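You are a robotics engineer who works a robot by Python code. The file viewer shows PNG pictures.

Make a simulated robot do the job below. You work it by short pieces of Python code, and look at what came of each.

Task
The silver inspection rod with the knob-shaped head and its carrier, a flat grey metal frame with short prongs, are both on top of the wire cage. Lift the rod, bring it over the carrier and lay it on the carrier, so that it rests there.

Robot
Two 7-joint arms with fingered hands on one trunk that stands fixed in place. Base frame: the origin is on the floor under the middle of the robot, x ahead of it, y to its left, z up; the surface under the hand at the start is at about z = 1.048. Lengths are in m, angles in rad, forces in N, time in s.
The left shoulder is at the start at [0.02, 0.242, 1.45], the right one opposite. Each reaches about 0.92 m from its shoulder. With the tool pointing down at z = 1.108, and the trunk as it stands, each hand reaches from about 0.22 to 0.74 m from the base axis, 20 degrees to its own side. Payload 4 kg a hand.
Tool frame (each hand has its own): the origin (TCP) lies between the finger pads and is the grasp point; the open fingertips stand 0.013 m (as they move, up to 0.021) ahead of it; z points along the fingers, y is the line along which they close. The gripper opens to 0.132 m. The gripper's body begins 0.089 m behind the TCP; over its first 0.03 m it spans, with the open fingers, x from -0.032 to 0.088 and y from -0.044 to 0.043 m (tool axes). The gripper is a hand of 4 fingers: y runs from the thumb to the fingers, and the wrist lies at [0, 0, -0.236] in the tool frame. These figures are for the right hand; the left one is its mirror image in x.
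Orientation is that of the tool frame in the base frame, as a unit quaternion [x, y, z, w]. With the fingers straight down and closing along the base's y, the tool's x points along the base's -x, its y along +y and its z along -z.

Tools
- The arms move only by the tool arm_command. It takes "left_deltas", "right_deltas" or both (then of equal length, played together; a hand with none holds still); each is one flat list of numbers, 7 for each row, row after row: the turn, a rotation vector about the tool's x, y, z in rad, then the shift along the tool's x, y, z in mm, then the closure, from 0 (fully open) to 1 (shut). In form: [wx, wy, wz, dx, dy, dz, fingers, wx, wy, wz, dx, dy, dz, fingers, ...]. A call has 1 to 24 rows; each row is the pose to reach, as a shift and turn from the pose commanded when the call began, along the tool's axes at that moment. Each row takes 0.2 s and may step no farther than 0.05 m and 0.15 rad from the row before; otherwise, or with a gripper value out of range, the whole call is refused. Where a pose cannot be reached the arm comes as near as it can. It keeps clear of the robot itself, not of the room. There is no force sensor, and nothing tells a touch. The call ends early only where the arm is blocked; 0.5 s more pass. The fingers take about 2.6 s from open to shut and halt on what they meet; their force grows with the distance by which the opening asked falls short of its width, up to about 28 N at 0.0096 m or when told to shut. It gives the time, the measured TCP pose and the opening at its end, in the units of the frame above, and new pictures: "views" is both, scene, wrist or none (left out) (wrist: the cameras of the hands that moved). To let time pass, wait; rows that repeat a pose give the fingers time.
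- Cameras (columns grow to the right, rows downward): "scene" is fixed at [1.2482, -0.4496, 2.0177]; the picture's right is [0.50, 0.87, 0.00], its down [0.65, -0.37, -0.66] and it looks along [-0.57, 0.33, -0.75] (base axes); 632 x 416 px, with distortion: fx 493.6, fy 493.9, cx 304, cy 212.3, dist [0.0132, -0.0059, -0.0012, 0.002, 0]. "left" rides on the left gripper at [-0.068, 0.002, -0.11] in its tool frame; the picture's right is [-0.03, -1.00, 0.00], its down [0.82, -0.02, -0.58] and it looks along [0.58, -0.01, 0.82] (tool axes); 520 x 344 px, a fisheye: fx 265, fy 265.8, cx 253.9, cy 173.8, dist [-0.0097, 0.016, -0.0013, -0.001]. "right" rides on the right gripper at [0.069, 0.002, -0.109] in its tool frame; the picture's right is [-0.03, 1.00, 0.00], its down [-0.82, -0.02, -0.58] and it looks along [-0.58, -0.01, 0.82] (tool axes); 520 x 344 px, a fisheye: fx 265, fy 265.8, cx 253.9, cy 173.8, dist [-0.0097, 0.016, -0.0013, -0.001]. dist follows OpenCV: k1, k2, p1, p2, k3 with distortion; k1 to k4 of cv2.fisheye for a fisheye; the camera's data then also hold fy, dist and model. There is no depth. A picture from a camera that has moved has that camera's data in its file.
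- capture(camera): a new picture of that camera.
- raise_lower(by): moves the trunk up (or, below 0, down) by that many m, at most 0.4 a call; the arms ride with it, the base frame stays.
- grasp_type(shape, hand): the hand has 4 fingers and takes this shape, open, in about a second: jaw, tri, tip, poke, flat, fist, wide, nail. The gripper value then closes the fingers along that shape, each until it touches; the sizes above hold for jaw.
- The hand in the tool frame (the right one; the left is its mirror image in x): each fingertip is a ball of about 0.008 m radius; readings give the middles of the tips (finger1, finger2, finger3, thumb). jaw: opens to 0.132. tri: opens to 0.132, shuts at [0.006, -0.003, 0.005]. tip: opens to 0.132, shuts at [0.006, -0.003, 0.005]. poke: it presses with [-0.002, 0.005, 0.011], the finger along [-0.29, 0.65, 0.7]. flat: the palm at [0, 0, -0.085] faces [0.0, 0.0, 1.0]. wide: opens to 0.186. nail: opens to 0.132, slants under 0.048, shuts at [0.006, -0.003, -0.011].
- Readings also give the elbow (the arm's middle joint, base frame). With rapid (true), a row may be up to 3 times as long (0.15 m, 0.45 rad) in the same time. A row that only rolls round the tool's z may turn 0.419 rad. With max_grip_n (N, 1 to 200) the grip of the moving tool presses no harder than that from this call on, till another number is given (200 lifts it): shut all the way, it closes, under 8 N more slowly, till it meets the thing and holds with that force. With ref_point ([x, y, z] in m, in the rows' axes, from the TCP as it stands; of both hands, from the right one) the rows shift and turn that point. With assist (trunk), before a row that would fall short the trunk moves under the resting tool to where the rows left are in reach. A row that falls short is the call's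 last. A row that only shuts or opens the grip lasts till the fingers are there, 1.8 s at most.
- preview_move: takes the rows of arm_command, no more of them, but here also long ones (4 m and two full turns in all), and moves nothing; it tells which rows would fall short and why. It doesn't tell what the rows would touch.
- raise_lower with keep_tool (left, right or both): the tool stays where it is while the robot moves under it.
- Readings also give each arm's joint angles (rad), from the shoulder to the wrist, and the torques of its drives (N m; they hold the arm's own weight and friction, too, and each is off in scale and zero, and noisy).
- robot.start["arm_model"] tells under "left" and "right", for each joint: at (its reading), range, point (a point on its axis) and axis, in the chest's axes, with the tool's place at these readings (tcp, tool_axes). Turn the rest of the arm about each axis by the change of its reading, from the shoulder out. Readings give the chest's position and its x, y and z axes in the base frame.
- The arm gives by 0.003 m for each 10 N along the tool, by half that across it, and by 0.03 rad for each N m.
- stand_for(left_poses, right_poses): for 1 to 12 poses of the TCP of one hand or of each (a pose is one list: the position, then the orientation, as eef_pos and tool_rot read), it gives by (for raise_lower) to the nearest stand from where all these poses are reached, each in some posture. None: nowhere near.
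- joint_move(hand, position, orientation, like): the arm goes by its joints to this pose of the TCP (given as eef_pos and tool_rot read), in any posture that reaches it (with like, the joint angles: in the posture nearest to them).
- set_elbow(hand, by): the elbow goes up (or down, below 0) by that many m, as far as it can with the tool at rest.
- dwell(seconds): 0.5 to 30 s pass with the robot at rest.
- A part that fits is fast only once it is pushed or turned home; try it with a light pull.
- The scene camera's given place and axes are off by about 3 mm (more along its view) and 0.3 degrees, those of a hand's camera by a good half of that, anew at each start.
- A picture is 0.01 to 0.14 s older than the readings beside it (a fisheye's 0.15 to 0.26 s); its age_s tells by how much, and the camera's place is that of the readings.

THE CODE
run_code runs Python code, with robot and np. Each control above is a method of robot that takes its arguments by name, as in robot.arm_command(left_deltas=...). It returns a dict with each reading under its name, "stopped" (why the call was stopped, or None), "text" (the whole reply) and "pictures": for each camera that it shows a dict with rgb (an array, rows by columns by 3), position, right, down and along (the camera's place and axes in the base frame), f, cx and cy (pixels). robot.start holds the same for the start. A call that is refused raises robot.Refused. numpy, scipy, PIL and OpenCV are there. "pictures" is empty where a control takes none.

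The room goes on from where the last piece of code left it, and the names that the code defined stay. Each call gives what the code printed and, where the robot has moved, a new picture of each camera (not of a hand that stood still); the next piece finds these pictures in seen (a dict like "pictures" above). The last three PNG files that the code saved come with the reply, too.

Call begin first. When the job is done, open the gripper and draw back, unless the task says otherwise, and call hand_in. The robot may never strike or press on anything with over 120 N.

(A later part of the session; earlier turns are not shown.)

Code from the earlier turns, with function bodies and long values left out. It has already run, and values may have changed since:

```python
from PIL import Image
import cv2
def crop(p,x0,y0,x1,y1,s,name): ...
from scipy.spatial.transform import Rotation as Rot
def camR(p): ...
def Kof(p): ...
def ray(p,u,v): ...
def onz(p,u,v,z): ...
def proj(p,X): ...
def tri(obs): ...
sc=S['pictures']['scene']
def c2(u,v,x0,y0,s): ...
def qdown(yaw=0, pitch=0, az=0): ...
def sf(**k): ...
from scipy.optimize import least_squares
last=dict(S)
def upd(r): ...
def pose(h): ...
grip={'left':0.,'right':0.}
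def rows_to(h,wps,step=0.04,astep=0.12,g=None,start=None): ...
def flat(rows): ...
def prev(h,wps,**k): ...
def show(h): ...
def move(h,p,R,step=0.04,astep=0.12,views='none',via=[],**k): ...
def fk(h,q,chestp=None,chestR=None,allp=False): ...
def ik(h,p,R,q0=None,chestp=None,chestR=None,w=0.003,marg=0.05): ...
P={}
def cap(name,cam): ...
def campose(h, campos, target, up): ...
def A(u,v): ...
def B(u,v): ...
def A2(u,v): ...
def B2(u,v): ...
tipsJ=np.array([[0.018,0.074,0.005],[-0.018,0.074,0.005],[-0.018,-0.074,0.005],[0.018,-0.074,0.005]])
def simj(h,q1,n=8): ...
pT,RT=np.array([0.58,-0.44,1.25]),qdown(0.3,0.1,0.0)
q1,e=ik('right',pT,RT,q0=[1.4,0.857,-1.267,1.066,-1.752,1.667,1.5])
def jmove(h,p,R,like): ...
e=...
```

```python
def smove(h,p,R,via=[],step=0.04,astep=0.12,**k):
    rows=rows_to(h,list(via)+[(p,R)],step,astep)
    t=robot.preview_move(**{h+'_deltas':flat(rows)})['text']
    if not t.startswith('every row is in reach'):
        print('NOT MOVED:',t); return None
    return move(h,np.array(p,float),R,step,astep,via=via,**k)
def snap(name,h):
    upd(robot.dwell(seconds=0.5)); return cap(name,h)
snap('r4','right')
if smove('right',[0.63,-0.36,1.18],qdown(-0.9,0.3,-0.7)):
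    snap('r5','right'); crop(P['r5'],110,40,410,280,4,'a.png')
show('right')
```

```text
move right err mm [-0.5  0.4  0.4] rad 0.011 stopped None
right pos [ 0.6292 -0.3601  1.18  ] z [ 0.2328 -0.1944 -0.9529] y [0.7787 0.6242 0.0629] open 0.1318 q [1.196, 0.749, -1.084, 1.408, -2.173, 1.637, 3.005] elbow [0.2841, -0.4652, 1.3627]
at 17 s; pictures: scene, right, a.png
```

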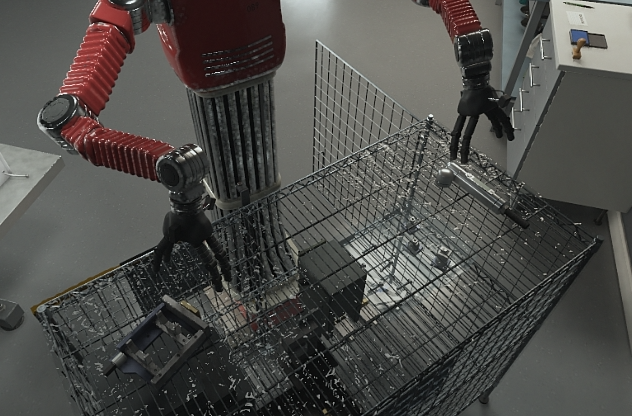

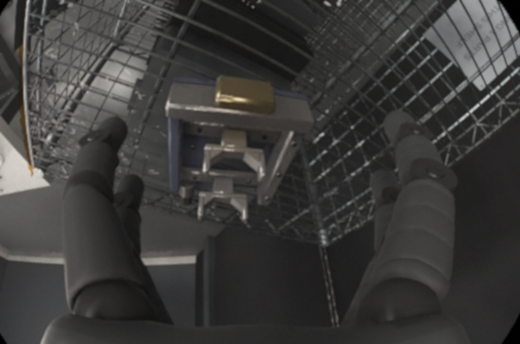

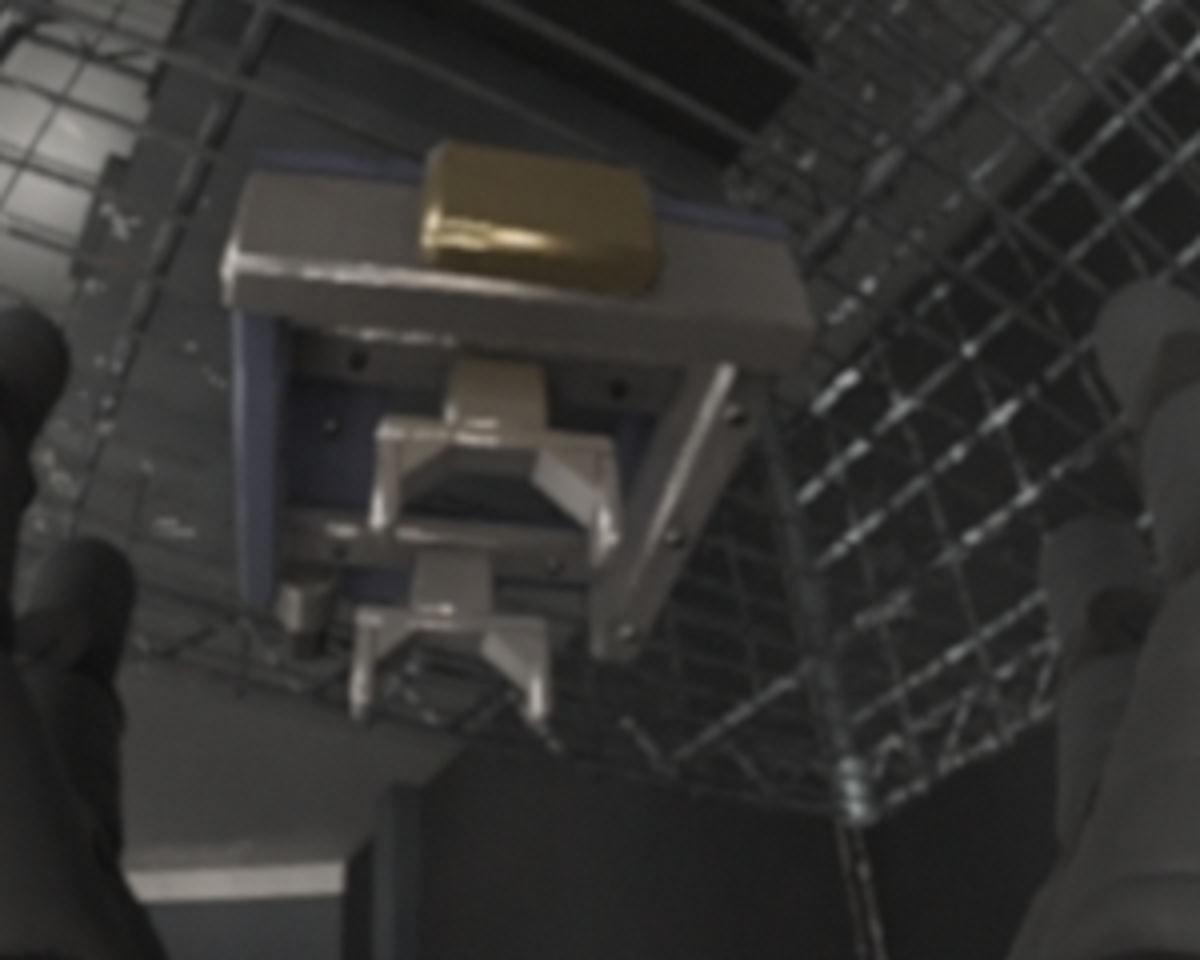

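```python
P['sc']=sc
def o(name,x0,y0,s): return lambda u,v:(name,*c2(u,v,x0,y0,s))
a=o('sc',90,280,6);b1=o('r1',130,60,4);b2=o('r2',110,40,4);b3=o('r3',110,80,4);b5=o('r5',110,40,4)
OBS=dict(h1=[a(634,341),b1(722,549),b2(720,652),b3(686,648),b5(736,414)],
h2=[a(530,453),b1(559,607),b2(526,658),b3(497,663),b5(675,538)],
h3=[a(420,570),b1(404,657),b2(335,665),b3(314,672),b5(628,633)],
hAn=[b1(531,259),b2(662,279),b3(614,294),b5(358,358)],
hBn=[b1(262,380),b2(310,292),b3(288,319),b5(338,551)],
hAf=[a(565,362),b5(619,388)],
hBf=[a(393,540),b1(385,552),b5(556,565)],
blue=[a(348,333),b1(402,286),b2(506,249),b3(466,274),b5(331,428)],
pAn=[a(412,197),b1(555,402),b2(686,432),b3(642,430),b5(378,525)],
pBn=[a(232,370),b1(245,522),b2(262,443),b3(252,457),b5(358,715)],
pAf=[b1(643,562),b2(680,645),b3(645,632),b5(608,550)],
pBf=[b1(355,665),b2(310,652),b3(297,653),b5(538,720)],
cAb=[b1(612,462),b2(668,522),b3(632,520),b5(537,464)],
cBb=[b1(334,567),b2(315,530),b3(298,542),b5(484,642)],
cAt=[b1(634,530),b2(675,608),b3(640,598),b5(592,516)],
cBt=[b1(350,630),b2(315,612),b3(299,620),b5(528,683)],
)
def adj(p,e):
    q=dict(p);R=camR(p);R2=R@Rot.from_rotvec(e[:3]).as_matrix()
    q['position']=p['position']+R@e[3:];q['right'],q['down'],q['along']=R2.T;return q
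def camof(n): return {'s':'scene','r':'right','l':'left'}[n[0]]
def BA(OBS):
    names=list(OBS);X0=np.array([tri([(P[n],u,v) for n,u,v in OBS[k]])[0] for k in names])
    views=sorted({n for k in names for n,_,_ in OBS[k]})
    def unpack(x):
        E={'scene':x[:6],'right':x[6:12],'left':x[12:18]};V=x[18:18+6*len(views)].reshape(-1,6)
        return E,V,x[18+6*len(views):].reshape(-1,3)
    def f(x):
        E,V,X=unpack(x);Q={n:adj(P[n],E[camof(n)]+(V[i] if n[0]!='s' else 0)) for i,n in enumerate(views)}
        r=[(proj(Q[n],X[i])[0]-[u,v])/0.6 for i,k in enumerate(names) for n,u,v in OBS[k]]
        pr=[E['scene']/np.r_[[.005]*3,.003,.003,.005],E['right']/np.r_[[.003]*3,[.002]*3],E['left']/np.r_[[.003]*3,[.002]*3],(V/np.r_[[.0015]*3,[.0005]*3]).ravel()]
        return np.concatenate(r+pr)
    s=least_squares(f,np.r_[np.zeros(18+6*len(views)),X0.ravel()],loss='soft_l1',x_scale=1e-3)
    E,V,X=unpack(s.x);n=2*sum(len(v) for v in OBS.values())
    print('rms px',np.sqrt(np.mean(s.fun[:n]**2))*.6,'max',np.abs(s.fun[:n]).max()*.6);print(E)
    return E,dict(zip(names,X))
E,X=BA(OBS)
for k,v in X.items():print(k,v)
```

```text
rms px 0.4119232593173415 max 2.796003666321042
{'scene': array([ 0.0032,  0.0016,  0.0001,  0.0005, -0.0014,  0.0008]), 'right': array([ 0.0008, -0.0002,  0.0003, -0.0008, -0.0002,  0.0014]), 'left': array([ 0., -0., -0., -0., -0., -0.])}
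h1 [ 0.7193 -0.402   1.0853]
h2 [ 0.74   -0.4476  1.0853]
h3 [ 0.7606 -0.4931  1.0852]
hAn [ 0.6412 -0.4539  1.0643]
hBn [ 0.6736 -0.5268  1.0656]
hAf [ 0.7033 -0.4254  1.0652]
hBf [ 0.7361 -0.4983  1.0643]
blue [ 0.6509 -0.488   1.0567]
pAn [ 0.6492 -0.4502  1.118 ]
pBn [ 0.6813 -0.5225  1.1188]
pAf [ 0.6956 -0.4289  1.1186]
pBf [ 0.7272 -0.501   1.12  ]
cAb [ 0.6823 -0.4353  1.0946]
cBb [ 0.7148 -0.5079  1.095 ]
cAt [ 0.6933 -0.4301  1.1092]
cBt [ 0.7263 -0.5026  1.1082]
at 17 s; pictures: none, as the robot has not moved
```

```python
smove('right',[0.56,-0.36,1.26],qdown(0.0,0.1,-0.3))
if smove('left',[0.64,0.34,1.16],qdown(0.0,0.45,0.7)):
    snap('l2','left'); crop(P['l2'],100,0,400,260,4,'a.png')
if smove('left',[0.74,0.41,1.18],qdown(0.05,0.5,0.1)):
    snap('l3','left'); crop(P['l3'],100,20,400,300,4,'b.png')
show('left')
```

```text
move right err mm [-1.5 -0.1 -0.3] rad 0.006 stopped None
move left err mm [ 0.5 -0.8  1.2] rad 0.01 stopped None
move left err mm [-3.4  0.7  0.2] rad 0.006 stopped None
left pos [0.7368 0.4106 1.18  ] z [ 0.4756  0.0491 -0.8783] y [-0.0578  0.998   0.0245] open 0.1319 q [1.424, 0.731, -1.47, 1.002, -1.868, 1.052, -1.19] elbow [0.2982, 0.4545, 1.4128]
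at 23 s; pictures: scene, right, left, a.png, b.png
```

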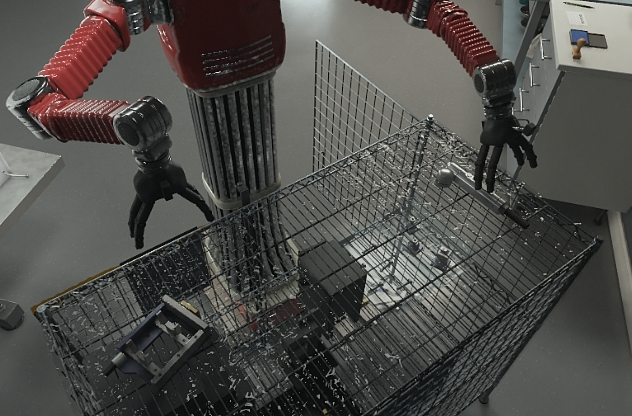

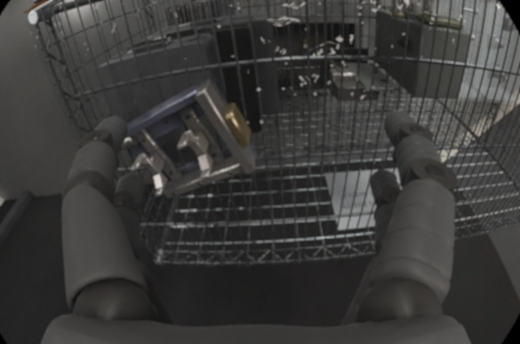

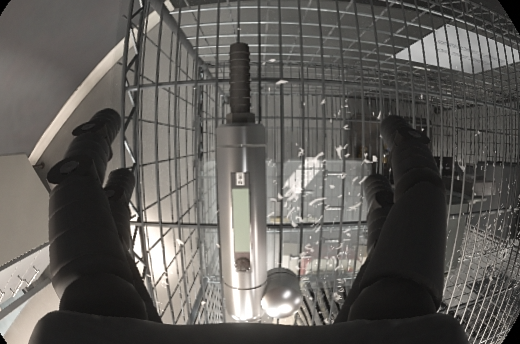

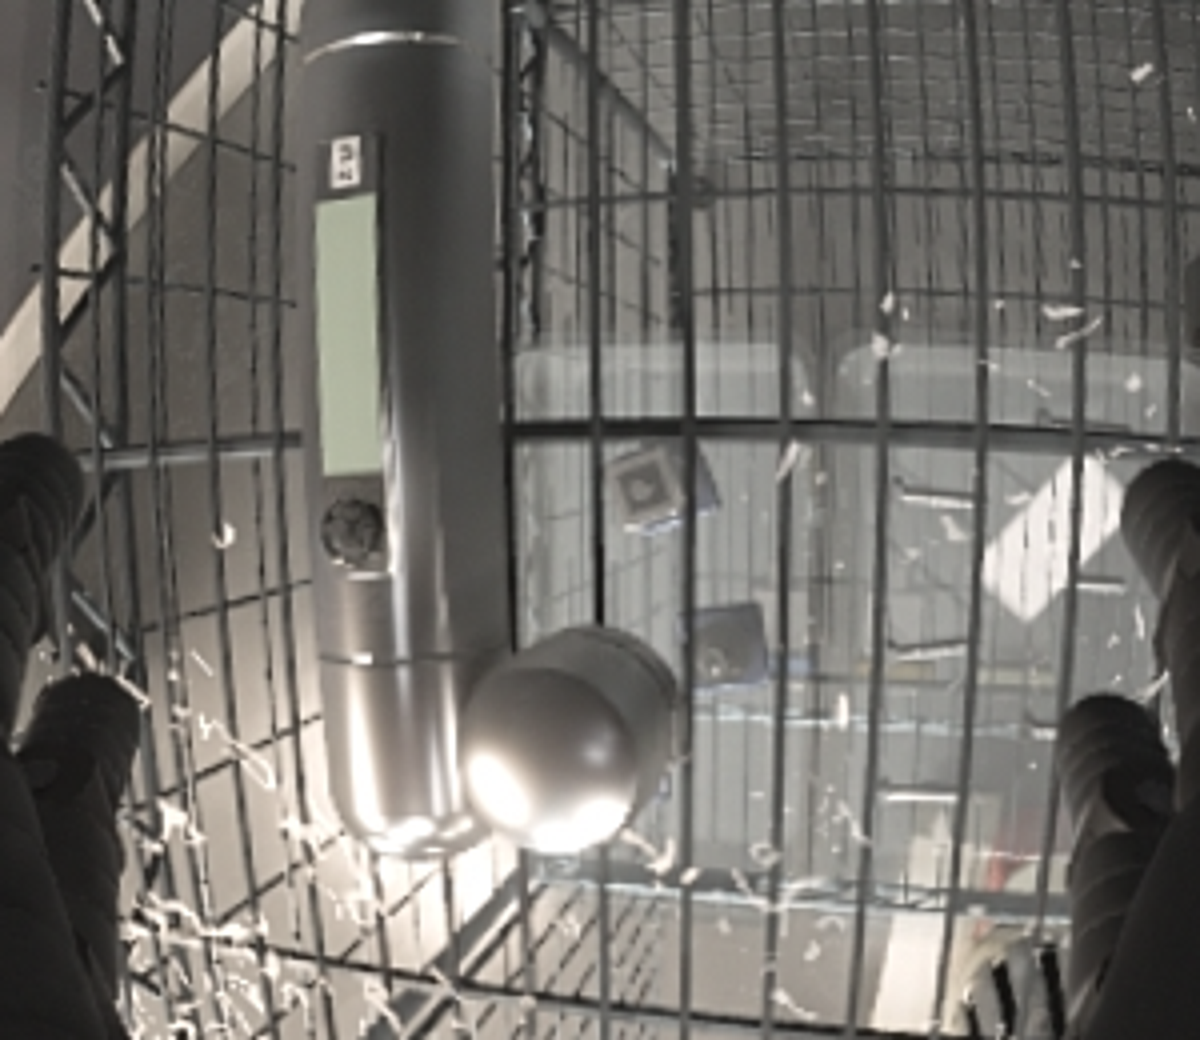

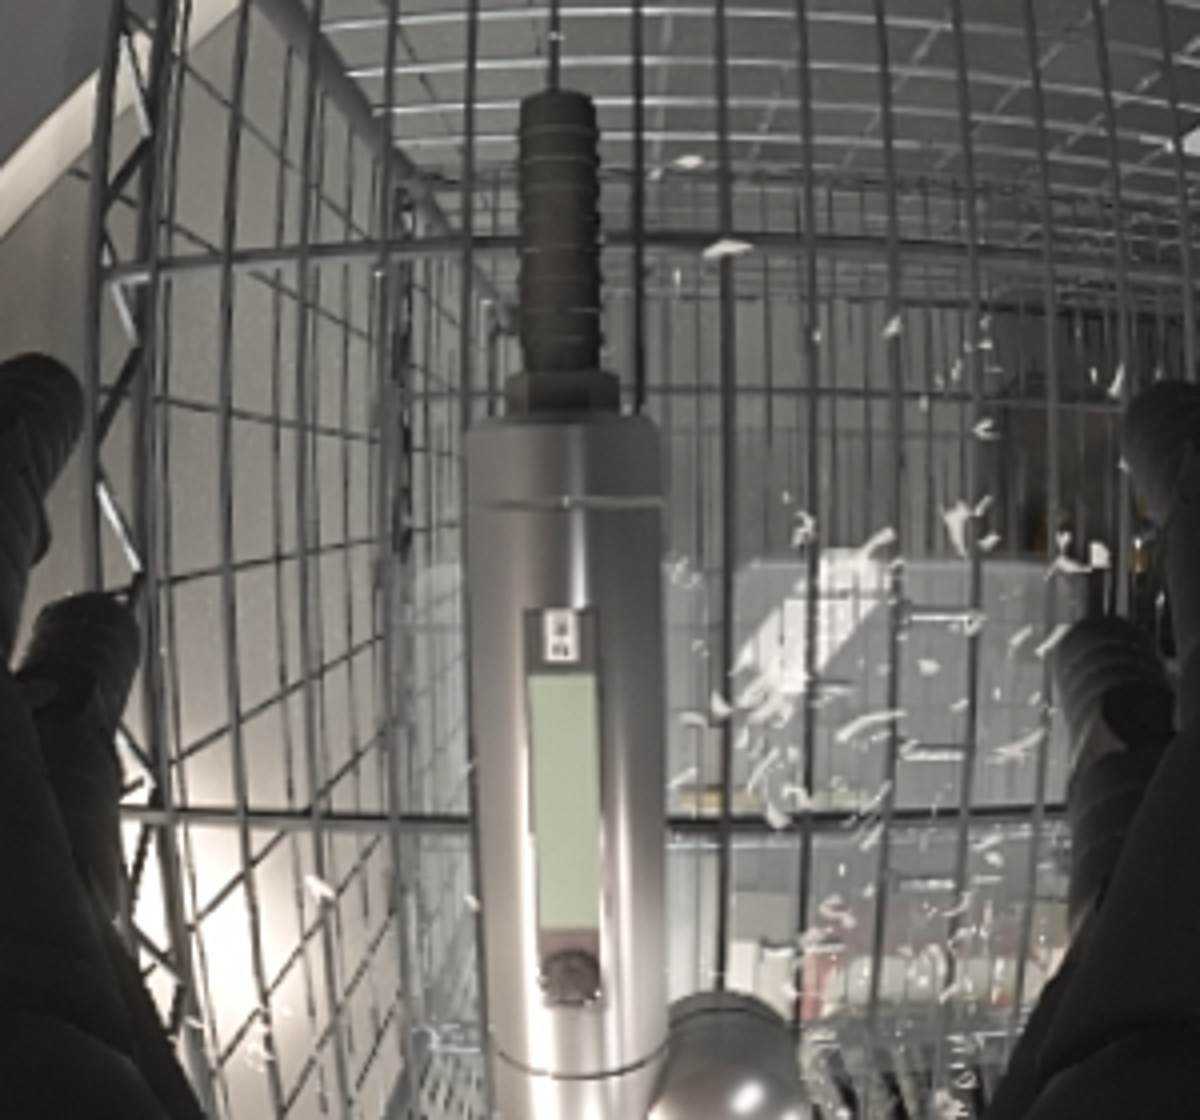

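```python
a2=o('sc',400,130,6);d1=o('l1',110,0,4);d2=o('l2',100,0,4);d3=o('l3',100,20,4)
OBS.update(lab=[a2(548,370),d1(477,346),d2(346,161),d3(562,635)],btn=[a2(413,272),d1(497,655),d2(351,531),d3(571,977)],
 k1=[d1(451,380),d2(316,205),d3(530,675)],k2=[d1(508,376),d2(375,194),d3(595,675)],k3=[d1(468,612),d2(324,476),d3(540,929)],k4=[d1(523,607),d2(379,470),d3(598,928)])
E,X=BA(OBS)
for k,v in X.items():print(k,v)
def Q(n): return adj(P[n],E[camof(n)])
sil=[d1(400,250),d1(560,250),d1(412,500),d1(580,500),d1(436,760),d2(303,60),d2(298,300),d2(503,300),d2(312,560),d2(512,560),d3(468,470),d3(661,470),d3(472,750),d3(666,750),d3(487,1040),d3(668,950)]
def fitcyl(sil,x0):
    def f(x):
        p=np.array([0.68,x[0],x[1]]);d=np.array([1,x[2],x[3]]);d/=np.linalg.norm(d);r=[]
        for n,u,v in sil:
            q=Q(n);w=np.cross(ray(q,u,v),d);r.append(abs((q['position']-p)@w)/np.linalg.norm(w)-x[4])
        return np.array(r)*1000
    return least_squares(f,x0)
s=fitcyl(sil,[0.415,1.065,0.07,0,0.02]);print(s.x,s.fun)
# dome
dome=[d1(583,828),d1(732,828),d1(657,902),d2(465,750),d2(555,850),d2(634,765),d2(550,667)]
def f(x):
    return [1000*(np.linalg.norm(np.cross(x[:3]-Q(n)['position'],ray(Q(n),u,v)))-x[3]) for n,u,v in dome]
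s2=least_squares(f,[0.6,0.37,1.08,0.018]);print(s2.x,s2.fun)
for nm,(n,u,v),z in [('tailtip',d3(556,92),1.07),('bodyend',d3(563,420),1.085),('ring',d3(565,501),1.086),('ring2',d3(575,1077),1.086),('headend',d1(530,918),1.07),('headend',d2(410,858),1.07)]:
    print(nm,onz(Q(n),u,v,z))
```

```text
rms px 0.3721074741932756 max 2.8115049708911215
{'scene': array([ 0.0054,  0.0019, -0.0026,  0.0002, -0.0011, -0.0021]), 'right': array([ 0.0006, -0.    ,  0.0001, -0.0006,  0.0002,  0.0009]), 'left': array([ 0.0002,  0.0003, -0.0013,  0.0007, -0.0002,  0.0015])}
h1 [ 0.7192 -0.4016  1.0862]
h2 [ 0.7399 -0.4472  1.0861]
h3 [ 0.7606 -0.4927  1.0859]
hAn [ 0.6412 -0.4535  1.065 ]
hBn [ 0.6737 -0.5264  1.0663]
hAf [ 0.7032 -0.4249  1.0662]
hBf [ 0.7361 -0.4979  1.0651]
blue [ 0.6509 -0.4877  1.0575]
pAn [ 0.6491 -0.4498  1.1189]
pBn [ 0.6813 -0.5221  1.1195]
pAf [ 0.6956 -0.4285  1.1193]
pBf [ 0.7272 -0.5007  1.1207]
cAb [ 0.6823 -0.435   1.0954]
cBb [ 0.7148 -0.5075  1.0957]
cAt [ 0.6932 -0.4298  1.1099]
cBt [ 0.7263 -0.5022  1.109 ]
lab [0.7155 0.419  1.092 ]
btn [0.6399 0.4117 1.0931]
k1 [0.7066 0.425  1.0923]
k2 [0.7079 0.4114 1.0923]
k3 [0.6504 0.4193 1.0921]
k4 [0.6522 0.4062 1.0926]
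[ 0.4163  1.0654  0.0996 -0.0039  0.0224] [-1.3721 -0.4702 -0.4605  0.2373 -0.9912  0.1127  0.8762  0.1556 -0.0333
  0.6227 -0.2166 -0.5888  0.8587 -0.1458  1.2614  0.1539]
[0.5951 0.3701 1.0821 0.0187] [ 0.6959  0.7901  0.2606 -1.0939  0.0861 -1.1154  0.3767]
tailtip [0.8375 0.4329 1.07  ]
bodyend [0.7591 0.4233 1.085 ]
ring [0.7422 0.4214 1.086 ]
ring2 [0.6086 0.4094 1.086 ]
headend [0.564  0.4037 1.07  ]
headend [0.5599 0.4078 1.07  ]
at 23 s; pictures: none, as the robot has not moved
```

```python
def rodframe(yaw): return Rot.from_euler('z',yaw)   # x = toward tail, z up, knob at -y
def gR(yaw,flip,a,b):
    # a: lean of the fingers toward rod +y ; b: lean toward rod +x (tail)
    return rodframe(yaw)*Rot.from_rotvec([a,-b,0])*Rot.from_euler('z',np.pi*flip)*Rot.from_quat([0,1,0,0])
cA=(X['pAn']+X['pAf'])/2;cB=(X['pBn']+X['pBf'])/2
yawC=np.arctan2(*(X['h3']-X['h1']+cB-cA)[[1,0]]);Cc=(cA+cB)/2;Cc[2]=1.117
print(Cc,yawC,np.degrees(yawC))
cp=np.array(last['chest position'])
for dz in [0,-0.08,-0.12]:
  for a_,b_ in [(0.1,0.1),(0.15,0.15),(0.15,0.2),(0.2,0.2),(0.3,0),(0,0.3),(0.1,0.3)]:
    out=[]
    for h_ in [0,0.05]:
        q,e=ik('right',Cc+[0,0,h_],gR(yawC,1,a_,b_),q0=[1.4,0.857,-1.267,1.066,-1.752,1.667,-0.4],chestp=cp+[0,0,dz]);out+=[q,round(e,4)]
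    print(dz,a_,b_,out[0],out[1],out[2][3].round(2),out[3])
yawR=0.098;Gp=np.array([0.68,0.4158,1.0695])+rodframe(yawR).apply([-0.015,0,0])
for dz in [0,-0.08,-0.12]:
  for b_ in [0,0.1,0.2]:
    q,e=ik('left',Gp,gR(yawR,0,0,b_),chestp=cp+[0,0,dz]);print(dz,b_,q,round(e,4))
```

```text
[ 0.6883 -0.4753  1.117 ] -1.1491365797443023 -65.84067610344708
0 0.1 0.1 [ 1.3663  0.5037 -1.3019  0.3755 -1.8249  1.3257 -0.5566] 0.0003 0.5 0.0002
0 0.15 0.15 [ 1.3204  0.6308 -1.2968  0.6508 -1.8695  1.2856 -0.4052] 0.0001 0.72 0.0001
0 0.15 0.2 [ 1.3111  0.6586 -1.3132  0.736  -1.9183  1.2721 -0.3346] 0.0 0.8 0.0
0 0.2 0.2 [ 1.2872  0.7062 -1.293   0.8153 -1.9184  1.2344 -0.3063] 0.0 0.87 0.0
0 0.3 0 [ 1.2713  0.6861 -1.1797  0.6316 -1.7112  1.2379 -0.5422] 0.0001 0.71 0.0001
0 0 0.3 [ 1.3584  0.534  -1.4095  0.5899 -2.0022  1.3437 -0.3211] 0.0001 0.67 0.0001
0 0.1 0.3 [ 1.3184  0.6495 -1.3646  0.7917 -2.0177  1.2889 -0.2388] 0.0 0.85 0.0
-0.08 0.1 0.1 [ 1.4707  0.5771 -1.3003  0.5253 -1.8406  1.4681 -0.4873] 0.0001 0.52 0.0002
-0.08 0.15 0.15 [ 1.433   0.675  -1.2874  0.7383 -1.8729  1.4259 -0.3752] 0.0 0.74 0.0001
-0.08 0.15 0.2 [ 1.4245  0.6988 -1.2996  0.8153 -1.9157  1.4138 -0.3177] 0.0 0.82 0.0
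-0.08 0.2 0.2 [ 1.4014  0.7438 -1.2775  0.8891 -1.9126  1.3774 -0.2916] 0.0 0.89 0.0
-0.08 0.3 0 [ 1.3835  0.7361 -1.1799  0.7288 -1.7242  1.3706 -0.4753] 0.0 0.73 0.0001
-0.08 0 0.3 [ 1.4694  0.5862 -1.3948  0.6945 -2.002   1.4864 -0.3109] 0.0001 0.7 0.0001
-0.08 0.1 0.3 [ 1.4312  0.6892 -1.3462  0.8702 -2.0067  1.4308 -0.2411] 0.0 0.87 0.0
-0.12 0.1 0.1 [ 1.534   0.5771 -1.3016  0.5251 -1.8435  1.5305 -0.4902] 0.0001 0.46 0.0002
-0.12 0.15 0.15 [ 1.4962  0.6757 -1.2845  0.7401 -1.8717  1.4911 -0.3798] 0.0 0.71 0.0001
-0.12 0.15 0.2 [ 1.4873  0.6999 -1.2949  0.8181 -1.9116  1.4797 -0.3257] 0.0 0.79 0.0
-0.12 0.2 0.2 [ 1.4644  0.7452 -1.2715  0.8927 -1.9073  1.4449 -0.2987] 0.0 0.87 0.0
-0.12 0.3 0 [ 1.4485  0.7388 -1.1793  0.7341 -1.7287  1.4367 -0.4641] 0.0 0.7 0.0001
-0.12 0 0.3 [ 1.5303  0.5888 -1.3911  0.7001 -1.9975  1.5484 -0.3261] 0.0001 0.67 0.0001
-0.12 0.1 0.3 [ 1.4929  0.6913 -1.3399  0.8751 -1.9985  1.4955 -0.256 ] 0.0 0.85 0.0
0 0 [ 1.3244  0.4086 -1.4027  0.3208 -1.7077  1.3756 -1.5664] 0.0005
0 0.1 [ 1.3036  0.6003 -1.462   0.7087 -1.7035  1.2762 -1.3604] 0.0001
0 0.2 [ 1.2916  0.7039 -1.4905  0.9129 -1.7444  1.1696 -1.2411] 0.0
-0.08 0 [ 1.4356  0.5385 -1.4427  0.5814 -1.6835  1.504  -1.4338] 0.0001
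-0.08 0.1 [ 1.4247  0.668  -1.4679  0.8389 -1.6912  1.4051 -1.3015] 0.0
-0.08 0.2 [ 1.4135  0.7605 -1.4825  1.0194 -1.7293  1.305  -1.2033] 0.0
-0.12 0 [ 1.4958  0.5576 -1.4448  0.619  -1.6781  1.567  -1.4154] 0.0001
-0.12 0.1 [ 1.4857  0.6812 -1.4632  0.8644 -1.684   1.4709 -1.2917] 0.0
-0.12 0.2 [ 1.4744  0.7724 -1.473   1.0421 -1.7185  1.3739 -1.1987] 0.0
at 23 s; pictures: none, as the robot has not moved
```

```python
RL=gR(yawR,0,0,0.08)
smove('left',Gp+[-0.03,0,0.15],gR(yawR,0,0,0.2))
r=upd(robot.raise_lower(by=-0.08,keep_tool='both'));print(r['stopped'],last['chest position'],last['chest axes'])
def setgrip(h,g,n=2,**k):
    grip[h]=g
    r=upd(robot.arm_command(**{h+'_deltas':[0,0,0,0,0,0,g]*n},**k))
    print(h,'grip',g,'opening',last[h+'_opening'],last[h+'_fingertips'],r['stopped']);return r
for g in [0.3,0.5,0.67,0.4]: setgrip('left',g)
show('left');show('right')
```

```text
move left err mm [1.3 0.7 2.8] rad 0.004 stopped None
None [0.0029, 0.0005, 1.3684] [[1.0, 0.0, -0.0079], [0.0, 1.0, 0.0], [0.0079, 0.0, 1.0]]
left grip 0.3 opening 0.0923 [[-0.0179, 0.0534, 0.0068], [0.017, 0.0535, 0.0064], [0.0177, -0.0527, 0.0062], [-0.0183, -0.0541, 0.0059]] None
left grip 0.5 opening 0.0577 [[-0.0183, 0.0348, 0.0052], [0.0177, 0.0351, 0.0044], [0.0179, -0.035, 0.0053], [-0.0181, -0.0378, 0.0054]] None
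left grip 0.67 opening 0.0421 [[-0.0184, 0.0299, 0.0052], [0.0182, 0.0286, 0.0046], [0.0176, -0.0283, 0.0054], [-0.0176, -0.0299, 0.0061]] None
left grip 0.4 opening 0.0784 [[-0.0179, 0.0482, 0.0053], [0.0183, 0.0471, 0.0049], [0.0181, -0.0471, 0.0055], [-0.0175, -0.0468, 0.0049]] None
left pos [0.6363 0.4135 1.2211] z [ 0.1962  0.0212 -0.9803] y [-0.0946  0.9955  0.0026] open 0.0784 q [1.649, 0.852, -1.436, 1.197, -1.682, 1.585, -1.138] elbow [0.2777, 0.4897, 1.3936]
right pos [ 0.56   -0.36    1.2594] z [ 0.0999 -0.0259 -0.9947] y [-0.0007  0.9997 -0.0261] open 0.1318 q [1.459, 0.857, -1.018, 1.496, -1.777, 1.957, 2.124] elbow [0.2733, -0.4932, 1.356]
at 32 s; pictures: scene, left
```

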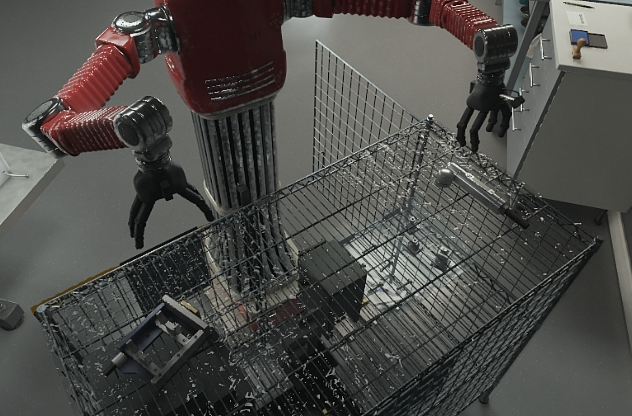

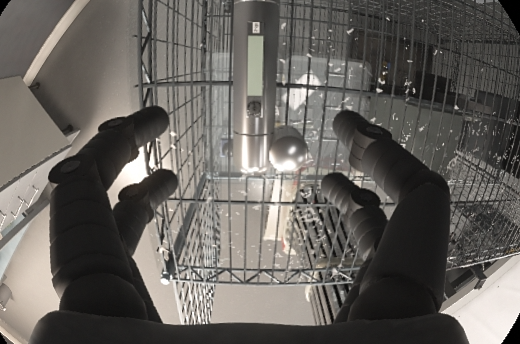

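```python
smove('left',Gp+[0,0,0.045],RL,via=[(Gp+[-0.005,0,0.09],RL)],step=0.03)
snap('l4','left')
def overlay(name,pts,box,s,fn,lines=[]):
    q=Q(name);x0,y0,x1,y1=box
    im=np.array(Image.fromarray(q['rgb'][y0:y1,x0:x1]).resize(((x1-x0)*s,(y1-y0)*s),Image.BICUBIC))
    T=lambda uv:(int(round((uv[0]-x0+.5)*s-.5)),int(round((uv[1]-y0+.5)*s-.5)))
    if len(pts):
        for uv in proj(q,pts): cv2.circle(im,T(uv),4,(255,0,0),1)
    for L in lines:
        uv=proj(q,L)
        for i in range(len(uv)-1): cv2.line(im,T(uv[i]),T(uv[i+1]),(0,255,0),1)
    Image.fromarray(im).save(fn)
def rodlines(name,p0,d,R=0.0215,s0=-0.118,s1=0.08):
    c=Q(name)['position'];out=[]
    v=c-p0;v=v-d*(v@d);D=np.linalg.norm(v);v/=D;w=np.cross(d,v);ca=R/D;sa=np.sqrt(1-ca*ca)
    for sg in(1,-1): out.append([p0+d*s+R*(ca*v+sg*sa*w) for s in np.linspace(s0,s1,15)])
    return out
rod0=np.array([0.68,0.4158,1.069]);rd=rodframe(yawR).apply([1,0,0])
overlay('l4',[X[k] for k in ['lab','btn','k1','k2','k3','k4']],(100,0,420,300),3,'a.png',rodlines('l4',rod0,rd))
show('left')
```

```text
move left err mm [ 0.6  3.4 -0.9] rad 0.006 stopped None
left pos [0.6656 0.4172 1.1135] z [ 0.0775  0.01   -0.9969] y [-0.102   0.9948  0.002 ] open 0.0785 q [1.508, 0.663, -1.47, 0.829, -1.672, 1.499, -1.306] elbow [0.3181, 0.4376, 1.3519]
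at 34 s; pictures: scene, left, a.png
```

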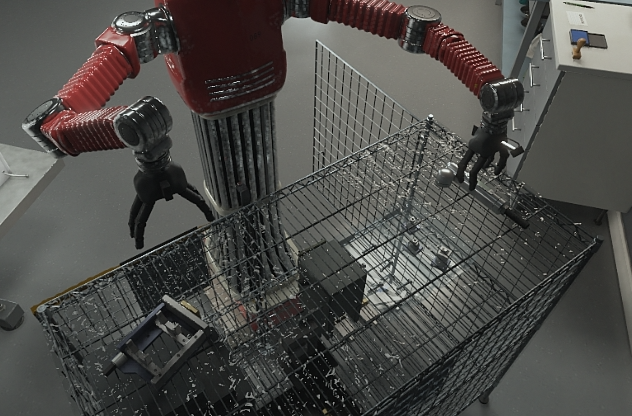

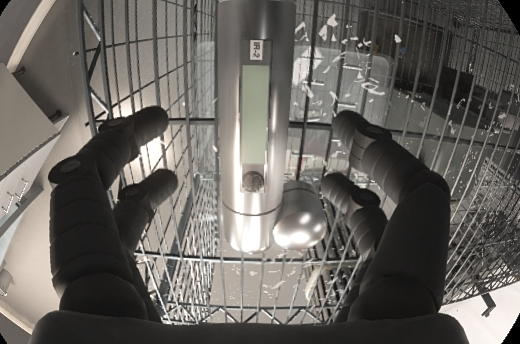

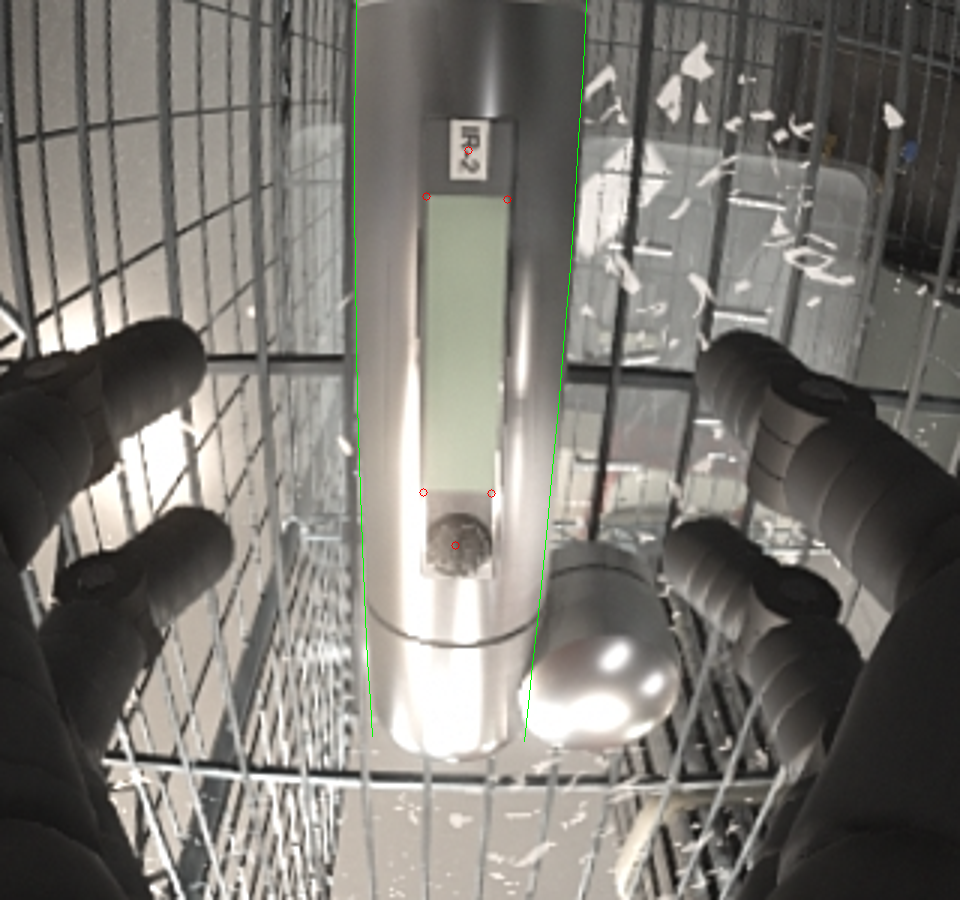

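```python
Gp=rod0+rd*-0.015;Gp[2]=1.068
smove('left',Gp+[0,0,0.015],RL,step=0.015)
smove('left',Gp,RL,step=0.008)
show('left')
snap('l5','left')
```

```text
move left err mm [-1.3 -3.6  1.5] rad 0.005 stopped None
move left err mm [1.2 2.1 0.2] rad 0.01 stopped None
left pos [0.6663 0.4164 1.0682] z [ 0.0838  0.0038 -0.9965] y [-0.0898  0.9959 -0.0038] open 0.0785 q [1.435, 0.653, -1.471, 0.803, -1.677, 1.417, -1.328] elbow [0.319, 0.4349, 1.3309]
at 37 s; pictures: scene, left
```

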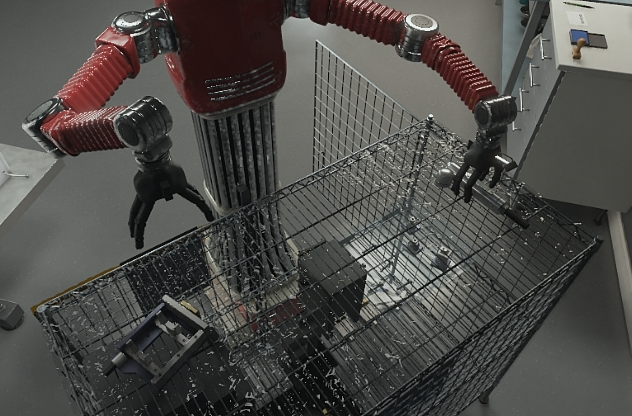

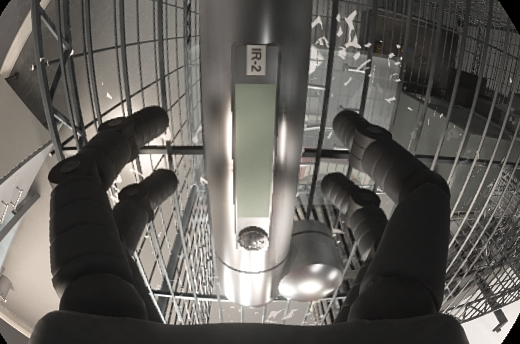

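```python
smove('left',Gp,RL,step=0.008)
tq0=np.array(last['left_joint torques'])
setgrip('left',0.6,1)
setgrip('left',1.0,3)
snap('l6','left');show('left')
p,R=pose('left')
smove('left',p+[0,0,0.025],R,step=0.006)
snap('l7','left');show('left');print(last['left_fingertips'],tq0,last['left_joint torques'])
Image.fromarray(np.hstack([P['l6']['rgb'],P['l7']['rgb']])).resize((1560,516)).save('a.png')
```

```text
move left err mm [ 1.  -1.9 -0.8] rad 0.006 stopped None
left grip 0.6 opening 0.0513 [[-0.0183, 0.0339, 0.0054], [0.0182, 0.0339, 0.0039], [0.0181, -0.0341, 0.0053], [-0.0181, -0.0347, 0.0051]] None
left grip 1.0 opening 0.0092 [[-0.0182, 0.0049, 0.0011], [0.0176, 0.0057, 0.0022], [0.0184, -0.0058, 0.0018], [-0.0184, -0.0065, 0.0027]] None
left pos [0.665  0.4142 1.0668] z [ 0.0738  0.0056 -0.9973] y [-0.0979  0.9952 -0.0016] open 0.0084 q [1.435, 0.648, -1.475, 0.805, -1.677, 1.426, -1.316] elbow [0.3203, 0.4306, 1.3308]
move left err mm [ 0.3  0.5 -0.3] rad 0.003 stopped None
left pos [0.6653 0.4146 1.0916] z [ 0.0778  0.0058 -0.997 ] y [-0.0979  0.9952 -0.0018] open 0.0068 q [1.471, 0.661, -1.47, 0.831, -1.676, 1.464, -1.306] elbow [0.3207, 0.4355, 1.3412]
[[-0.0183, 0.0034, 0.0003], [0.0184, 0.0049, 0.0021], [0.0169, -0.0043, 0.0033], [-0.0188, -0.0054, 0.0029]] [14.98 -1.04  8.22 -0.2  -0.13  0.17 -0.5 ] [17.42, -1.55, 10.01, -0.21, -0.1, -0.03, -0.56]
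at 45 s; pictures: scene, left, a.png
```

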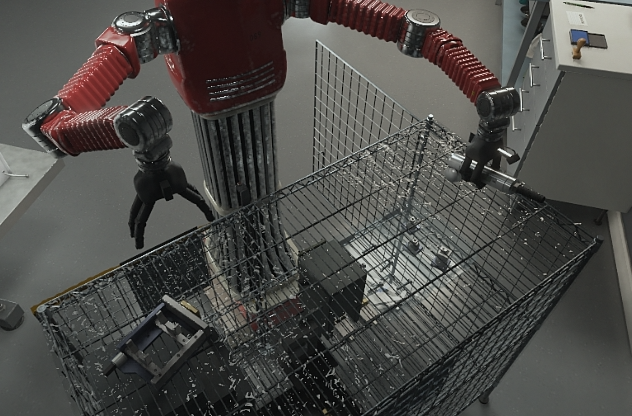

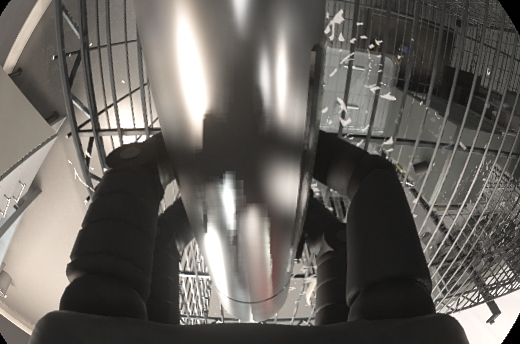

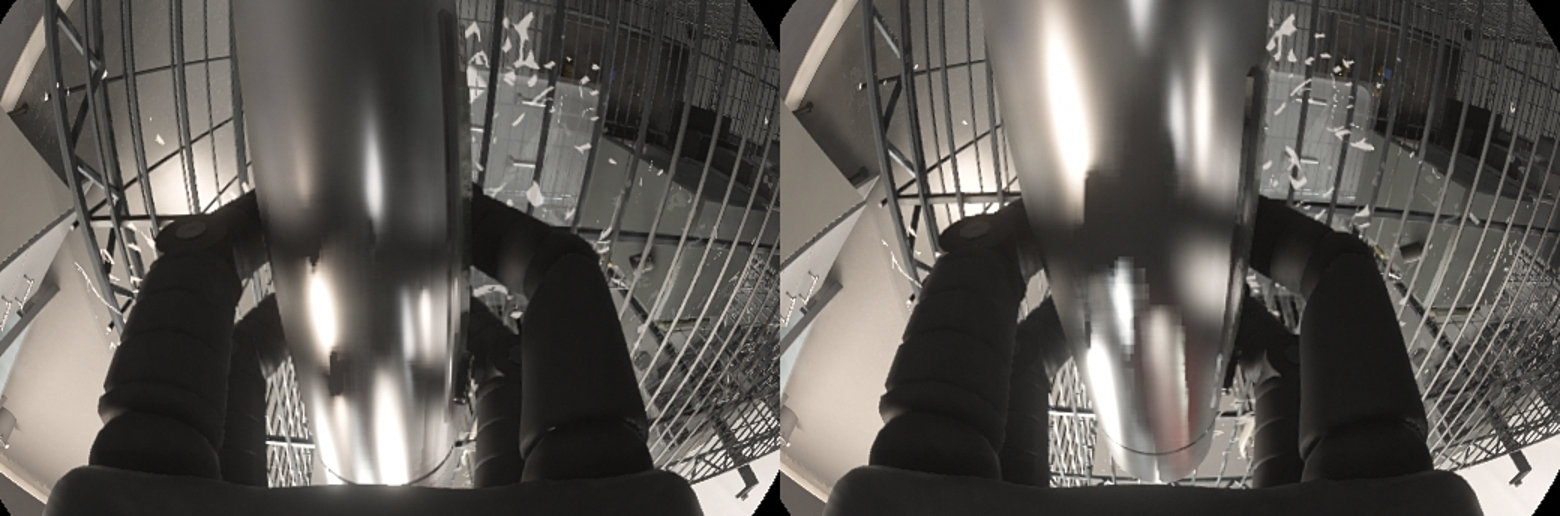

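```python
cap('s2','scene');crop(P['s2'],420,110,560,230,7,'a.png')
overlay('l7',[],(60,0,460,344),3,'b.png')
overlay('l6',[],(60,0,460,344),3,'c.png')
```

```text
at 45 s; pictures: a.png, b.png, c.png
```

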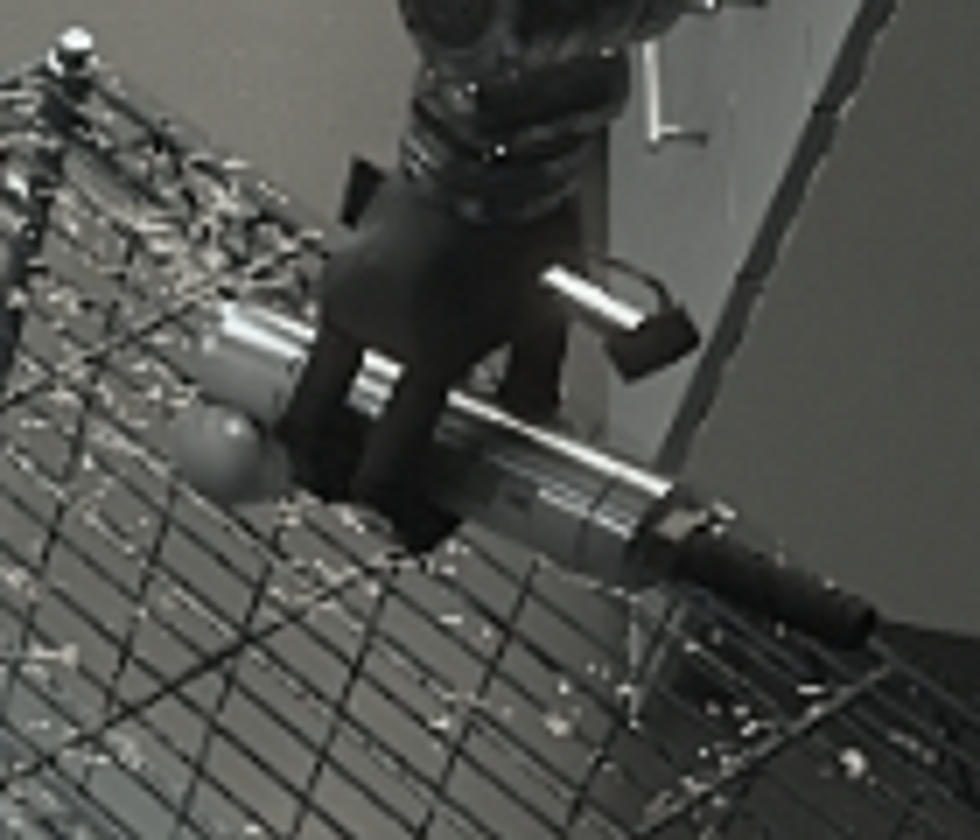

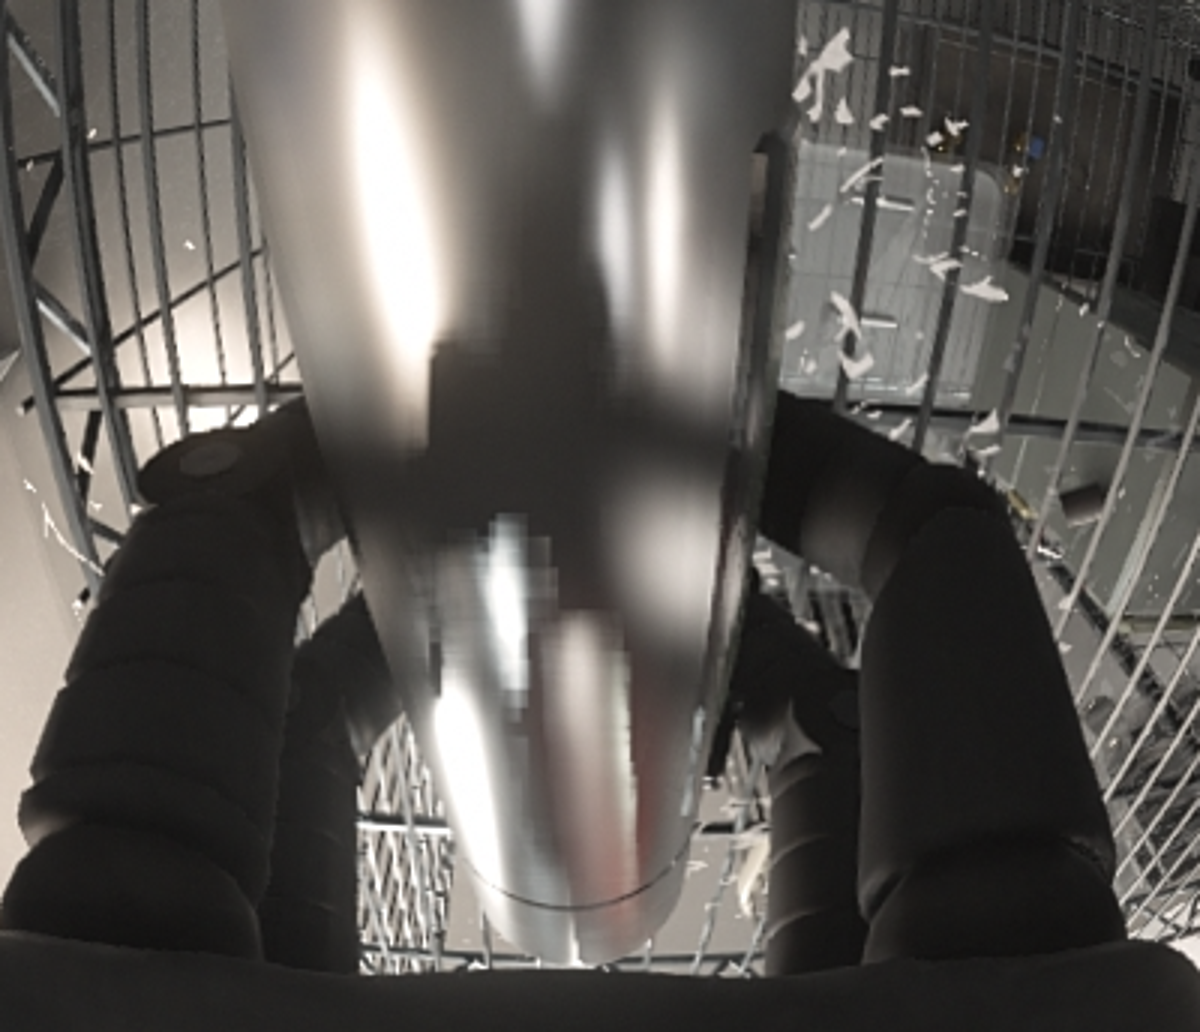

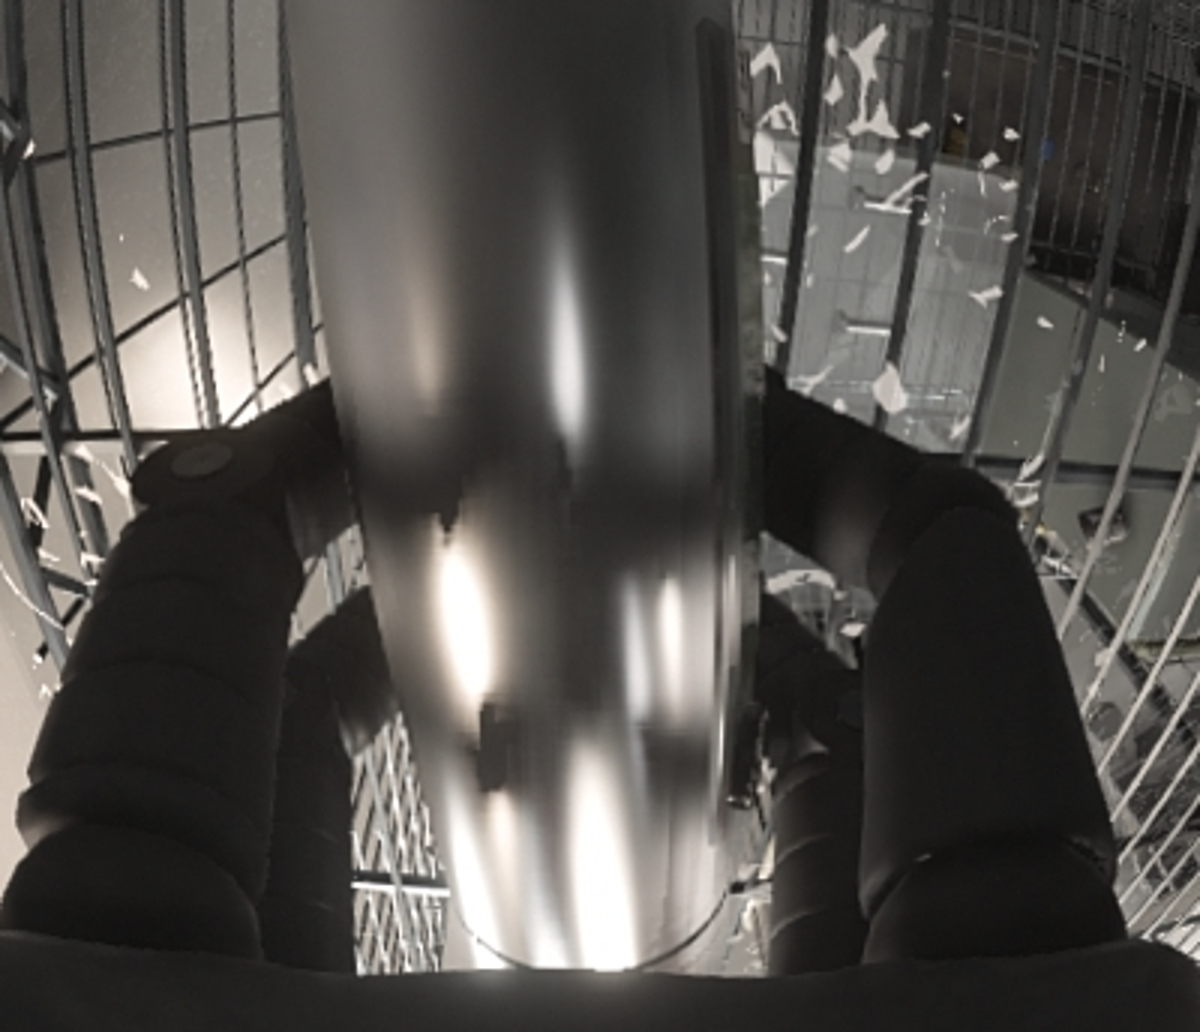

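```python
def fitcyl2(sil,x0,R=0.0215,xr=0.665):
    def f(x):
        p=np.array([xr,x[0],x[1]]);d=np.array([1,x[2],x[3]]);d/=np.linalg.norm(d);r=[]
        for n,u,v in sil:
            q=Q(n);w=np.cross(ray(q,u,v),d);r.append(abs((q['position']-p)@w)/np.linalg.norm(w)-R)
        return np.array(r)*1000
    s=least_squares(f,x0);print(s.x,s.fun.round(1));return s.x
e6=o('l6',60,0,3);e7=o('l7',60,0,3)
fitcyl2([e6(283,20),e6(325,370),e6(375,600),e6(445,880),e6(730,10),e6(728,885)],[0.415,1.095,0.1,0])
fitcyl2([e7(222,10),e7(300,395),e7(365,600),e7(455,850),e7(797,20),e7(793,120),e7(690,850)],[0.415,1.12,0.1,0.1])
e4=o('l4',100,0,3)
fitcyl2([e4(355,20),e4(356,300),e4(364,600),e4(588,20),e4(570,300),e4(545,580)],[0.415,1.07,0.1,0.])
overlay('l5',[X[k] for k in ['lab','btn','k1','k2','k3','k4']],(100,0,420,320),3,'a.png',rodlines('l5',rod0,rd))
```

```text
[ 0.4149  1.1045  0.1997 -0.1045] [-0.   0.2 -0.3  0.1 -0.  -0. ]
[0.4157 1.127  0.1579 0.2013] [-0.2  0.3 -0.1 -0.  -0.1  0.1 -0. ]
[ 0.414   1.0715  0.0993 -0.0125] [ 0.1 -0.2  0.1  0.  -0.   0. ]
at 45 s; pictures: a.png
```

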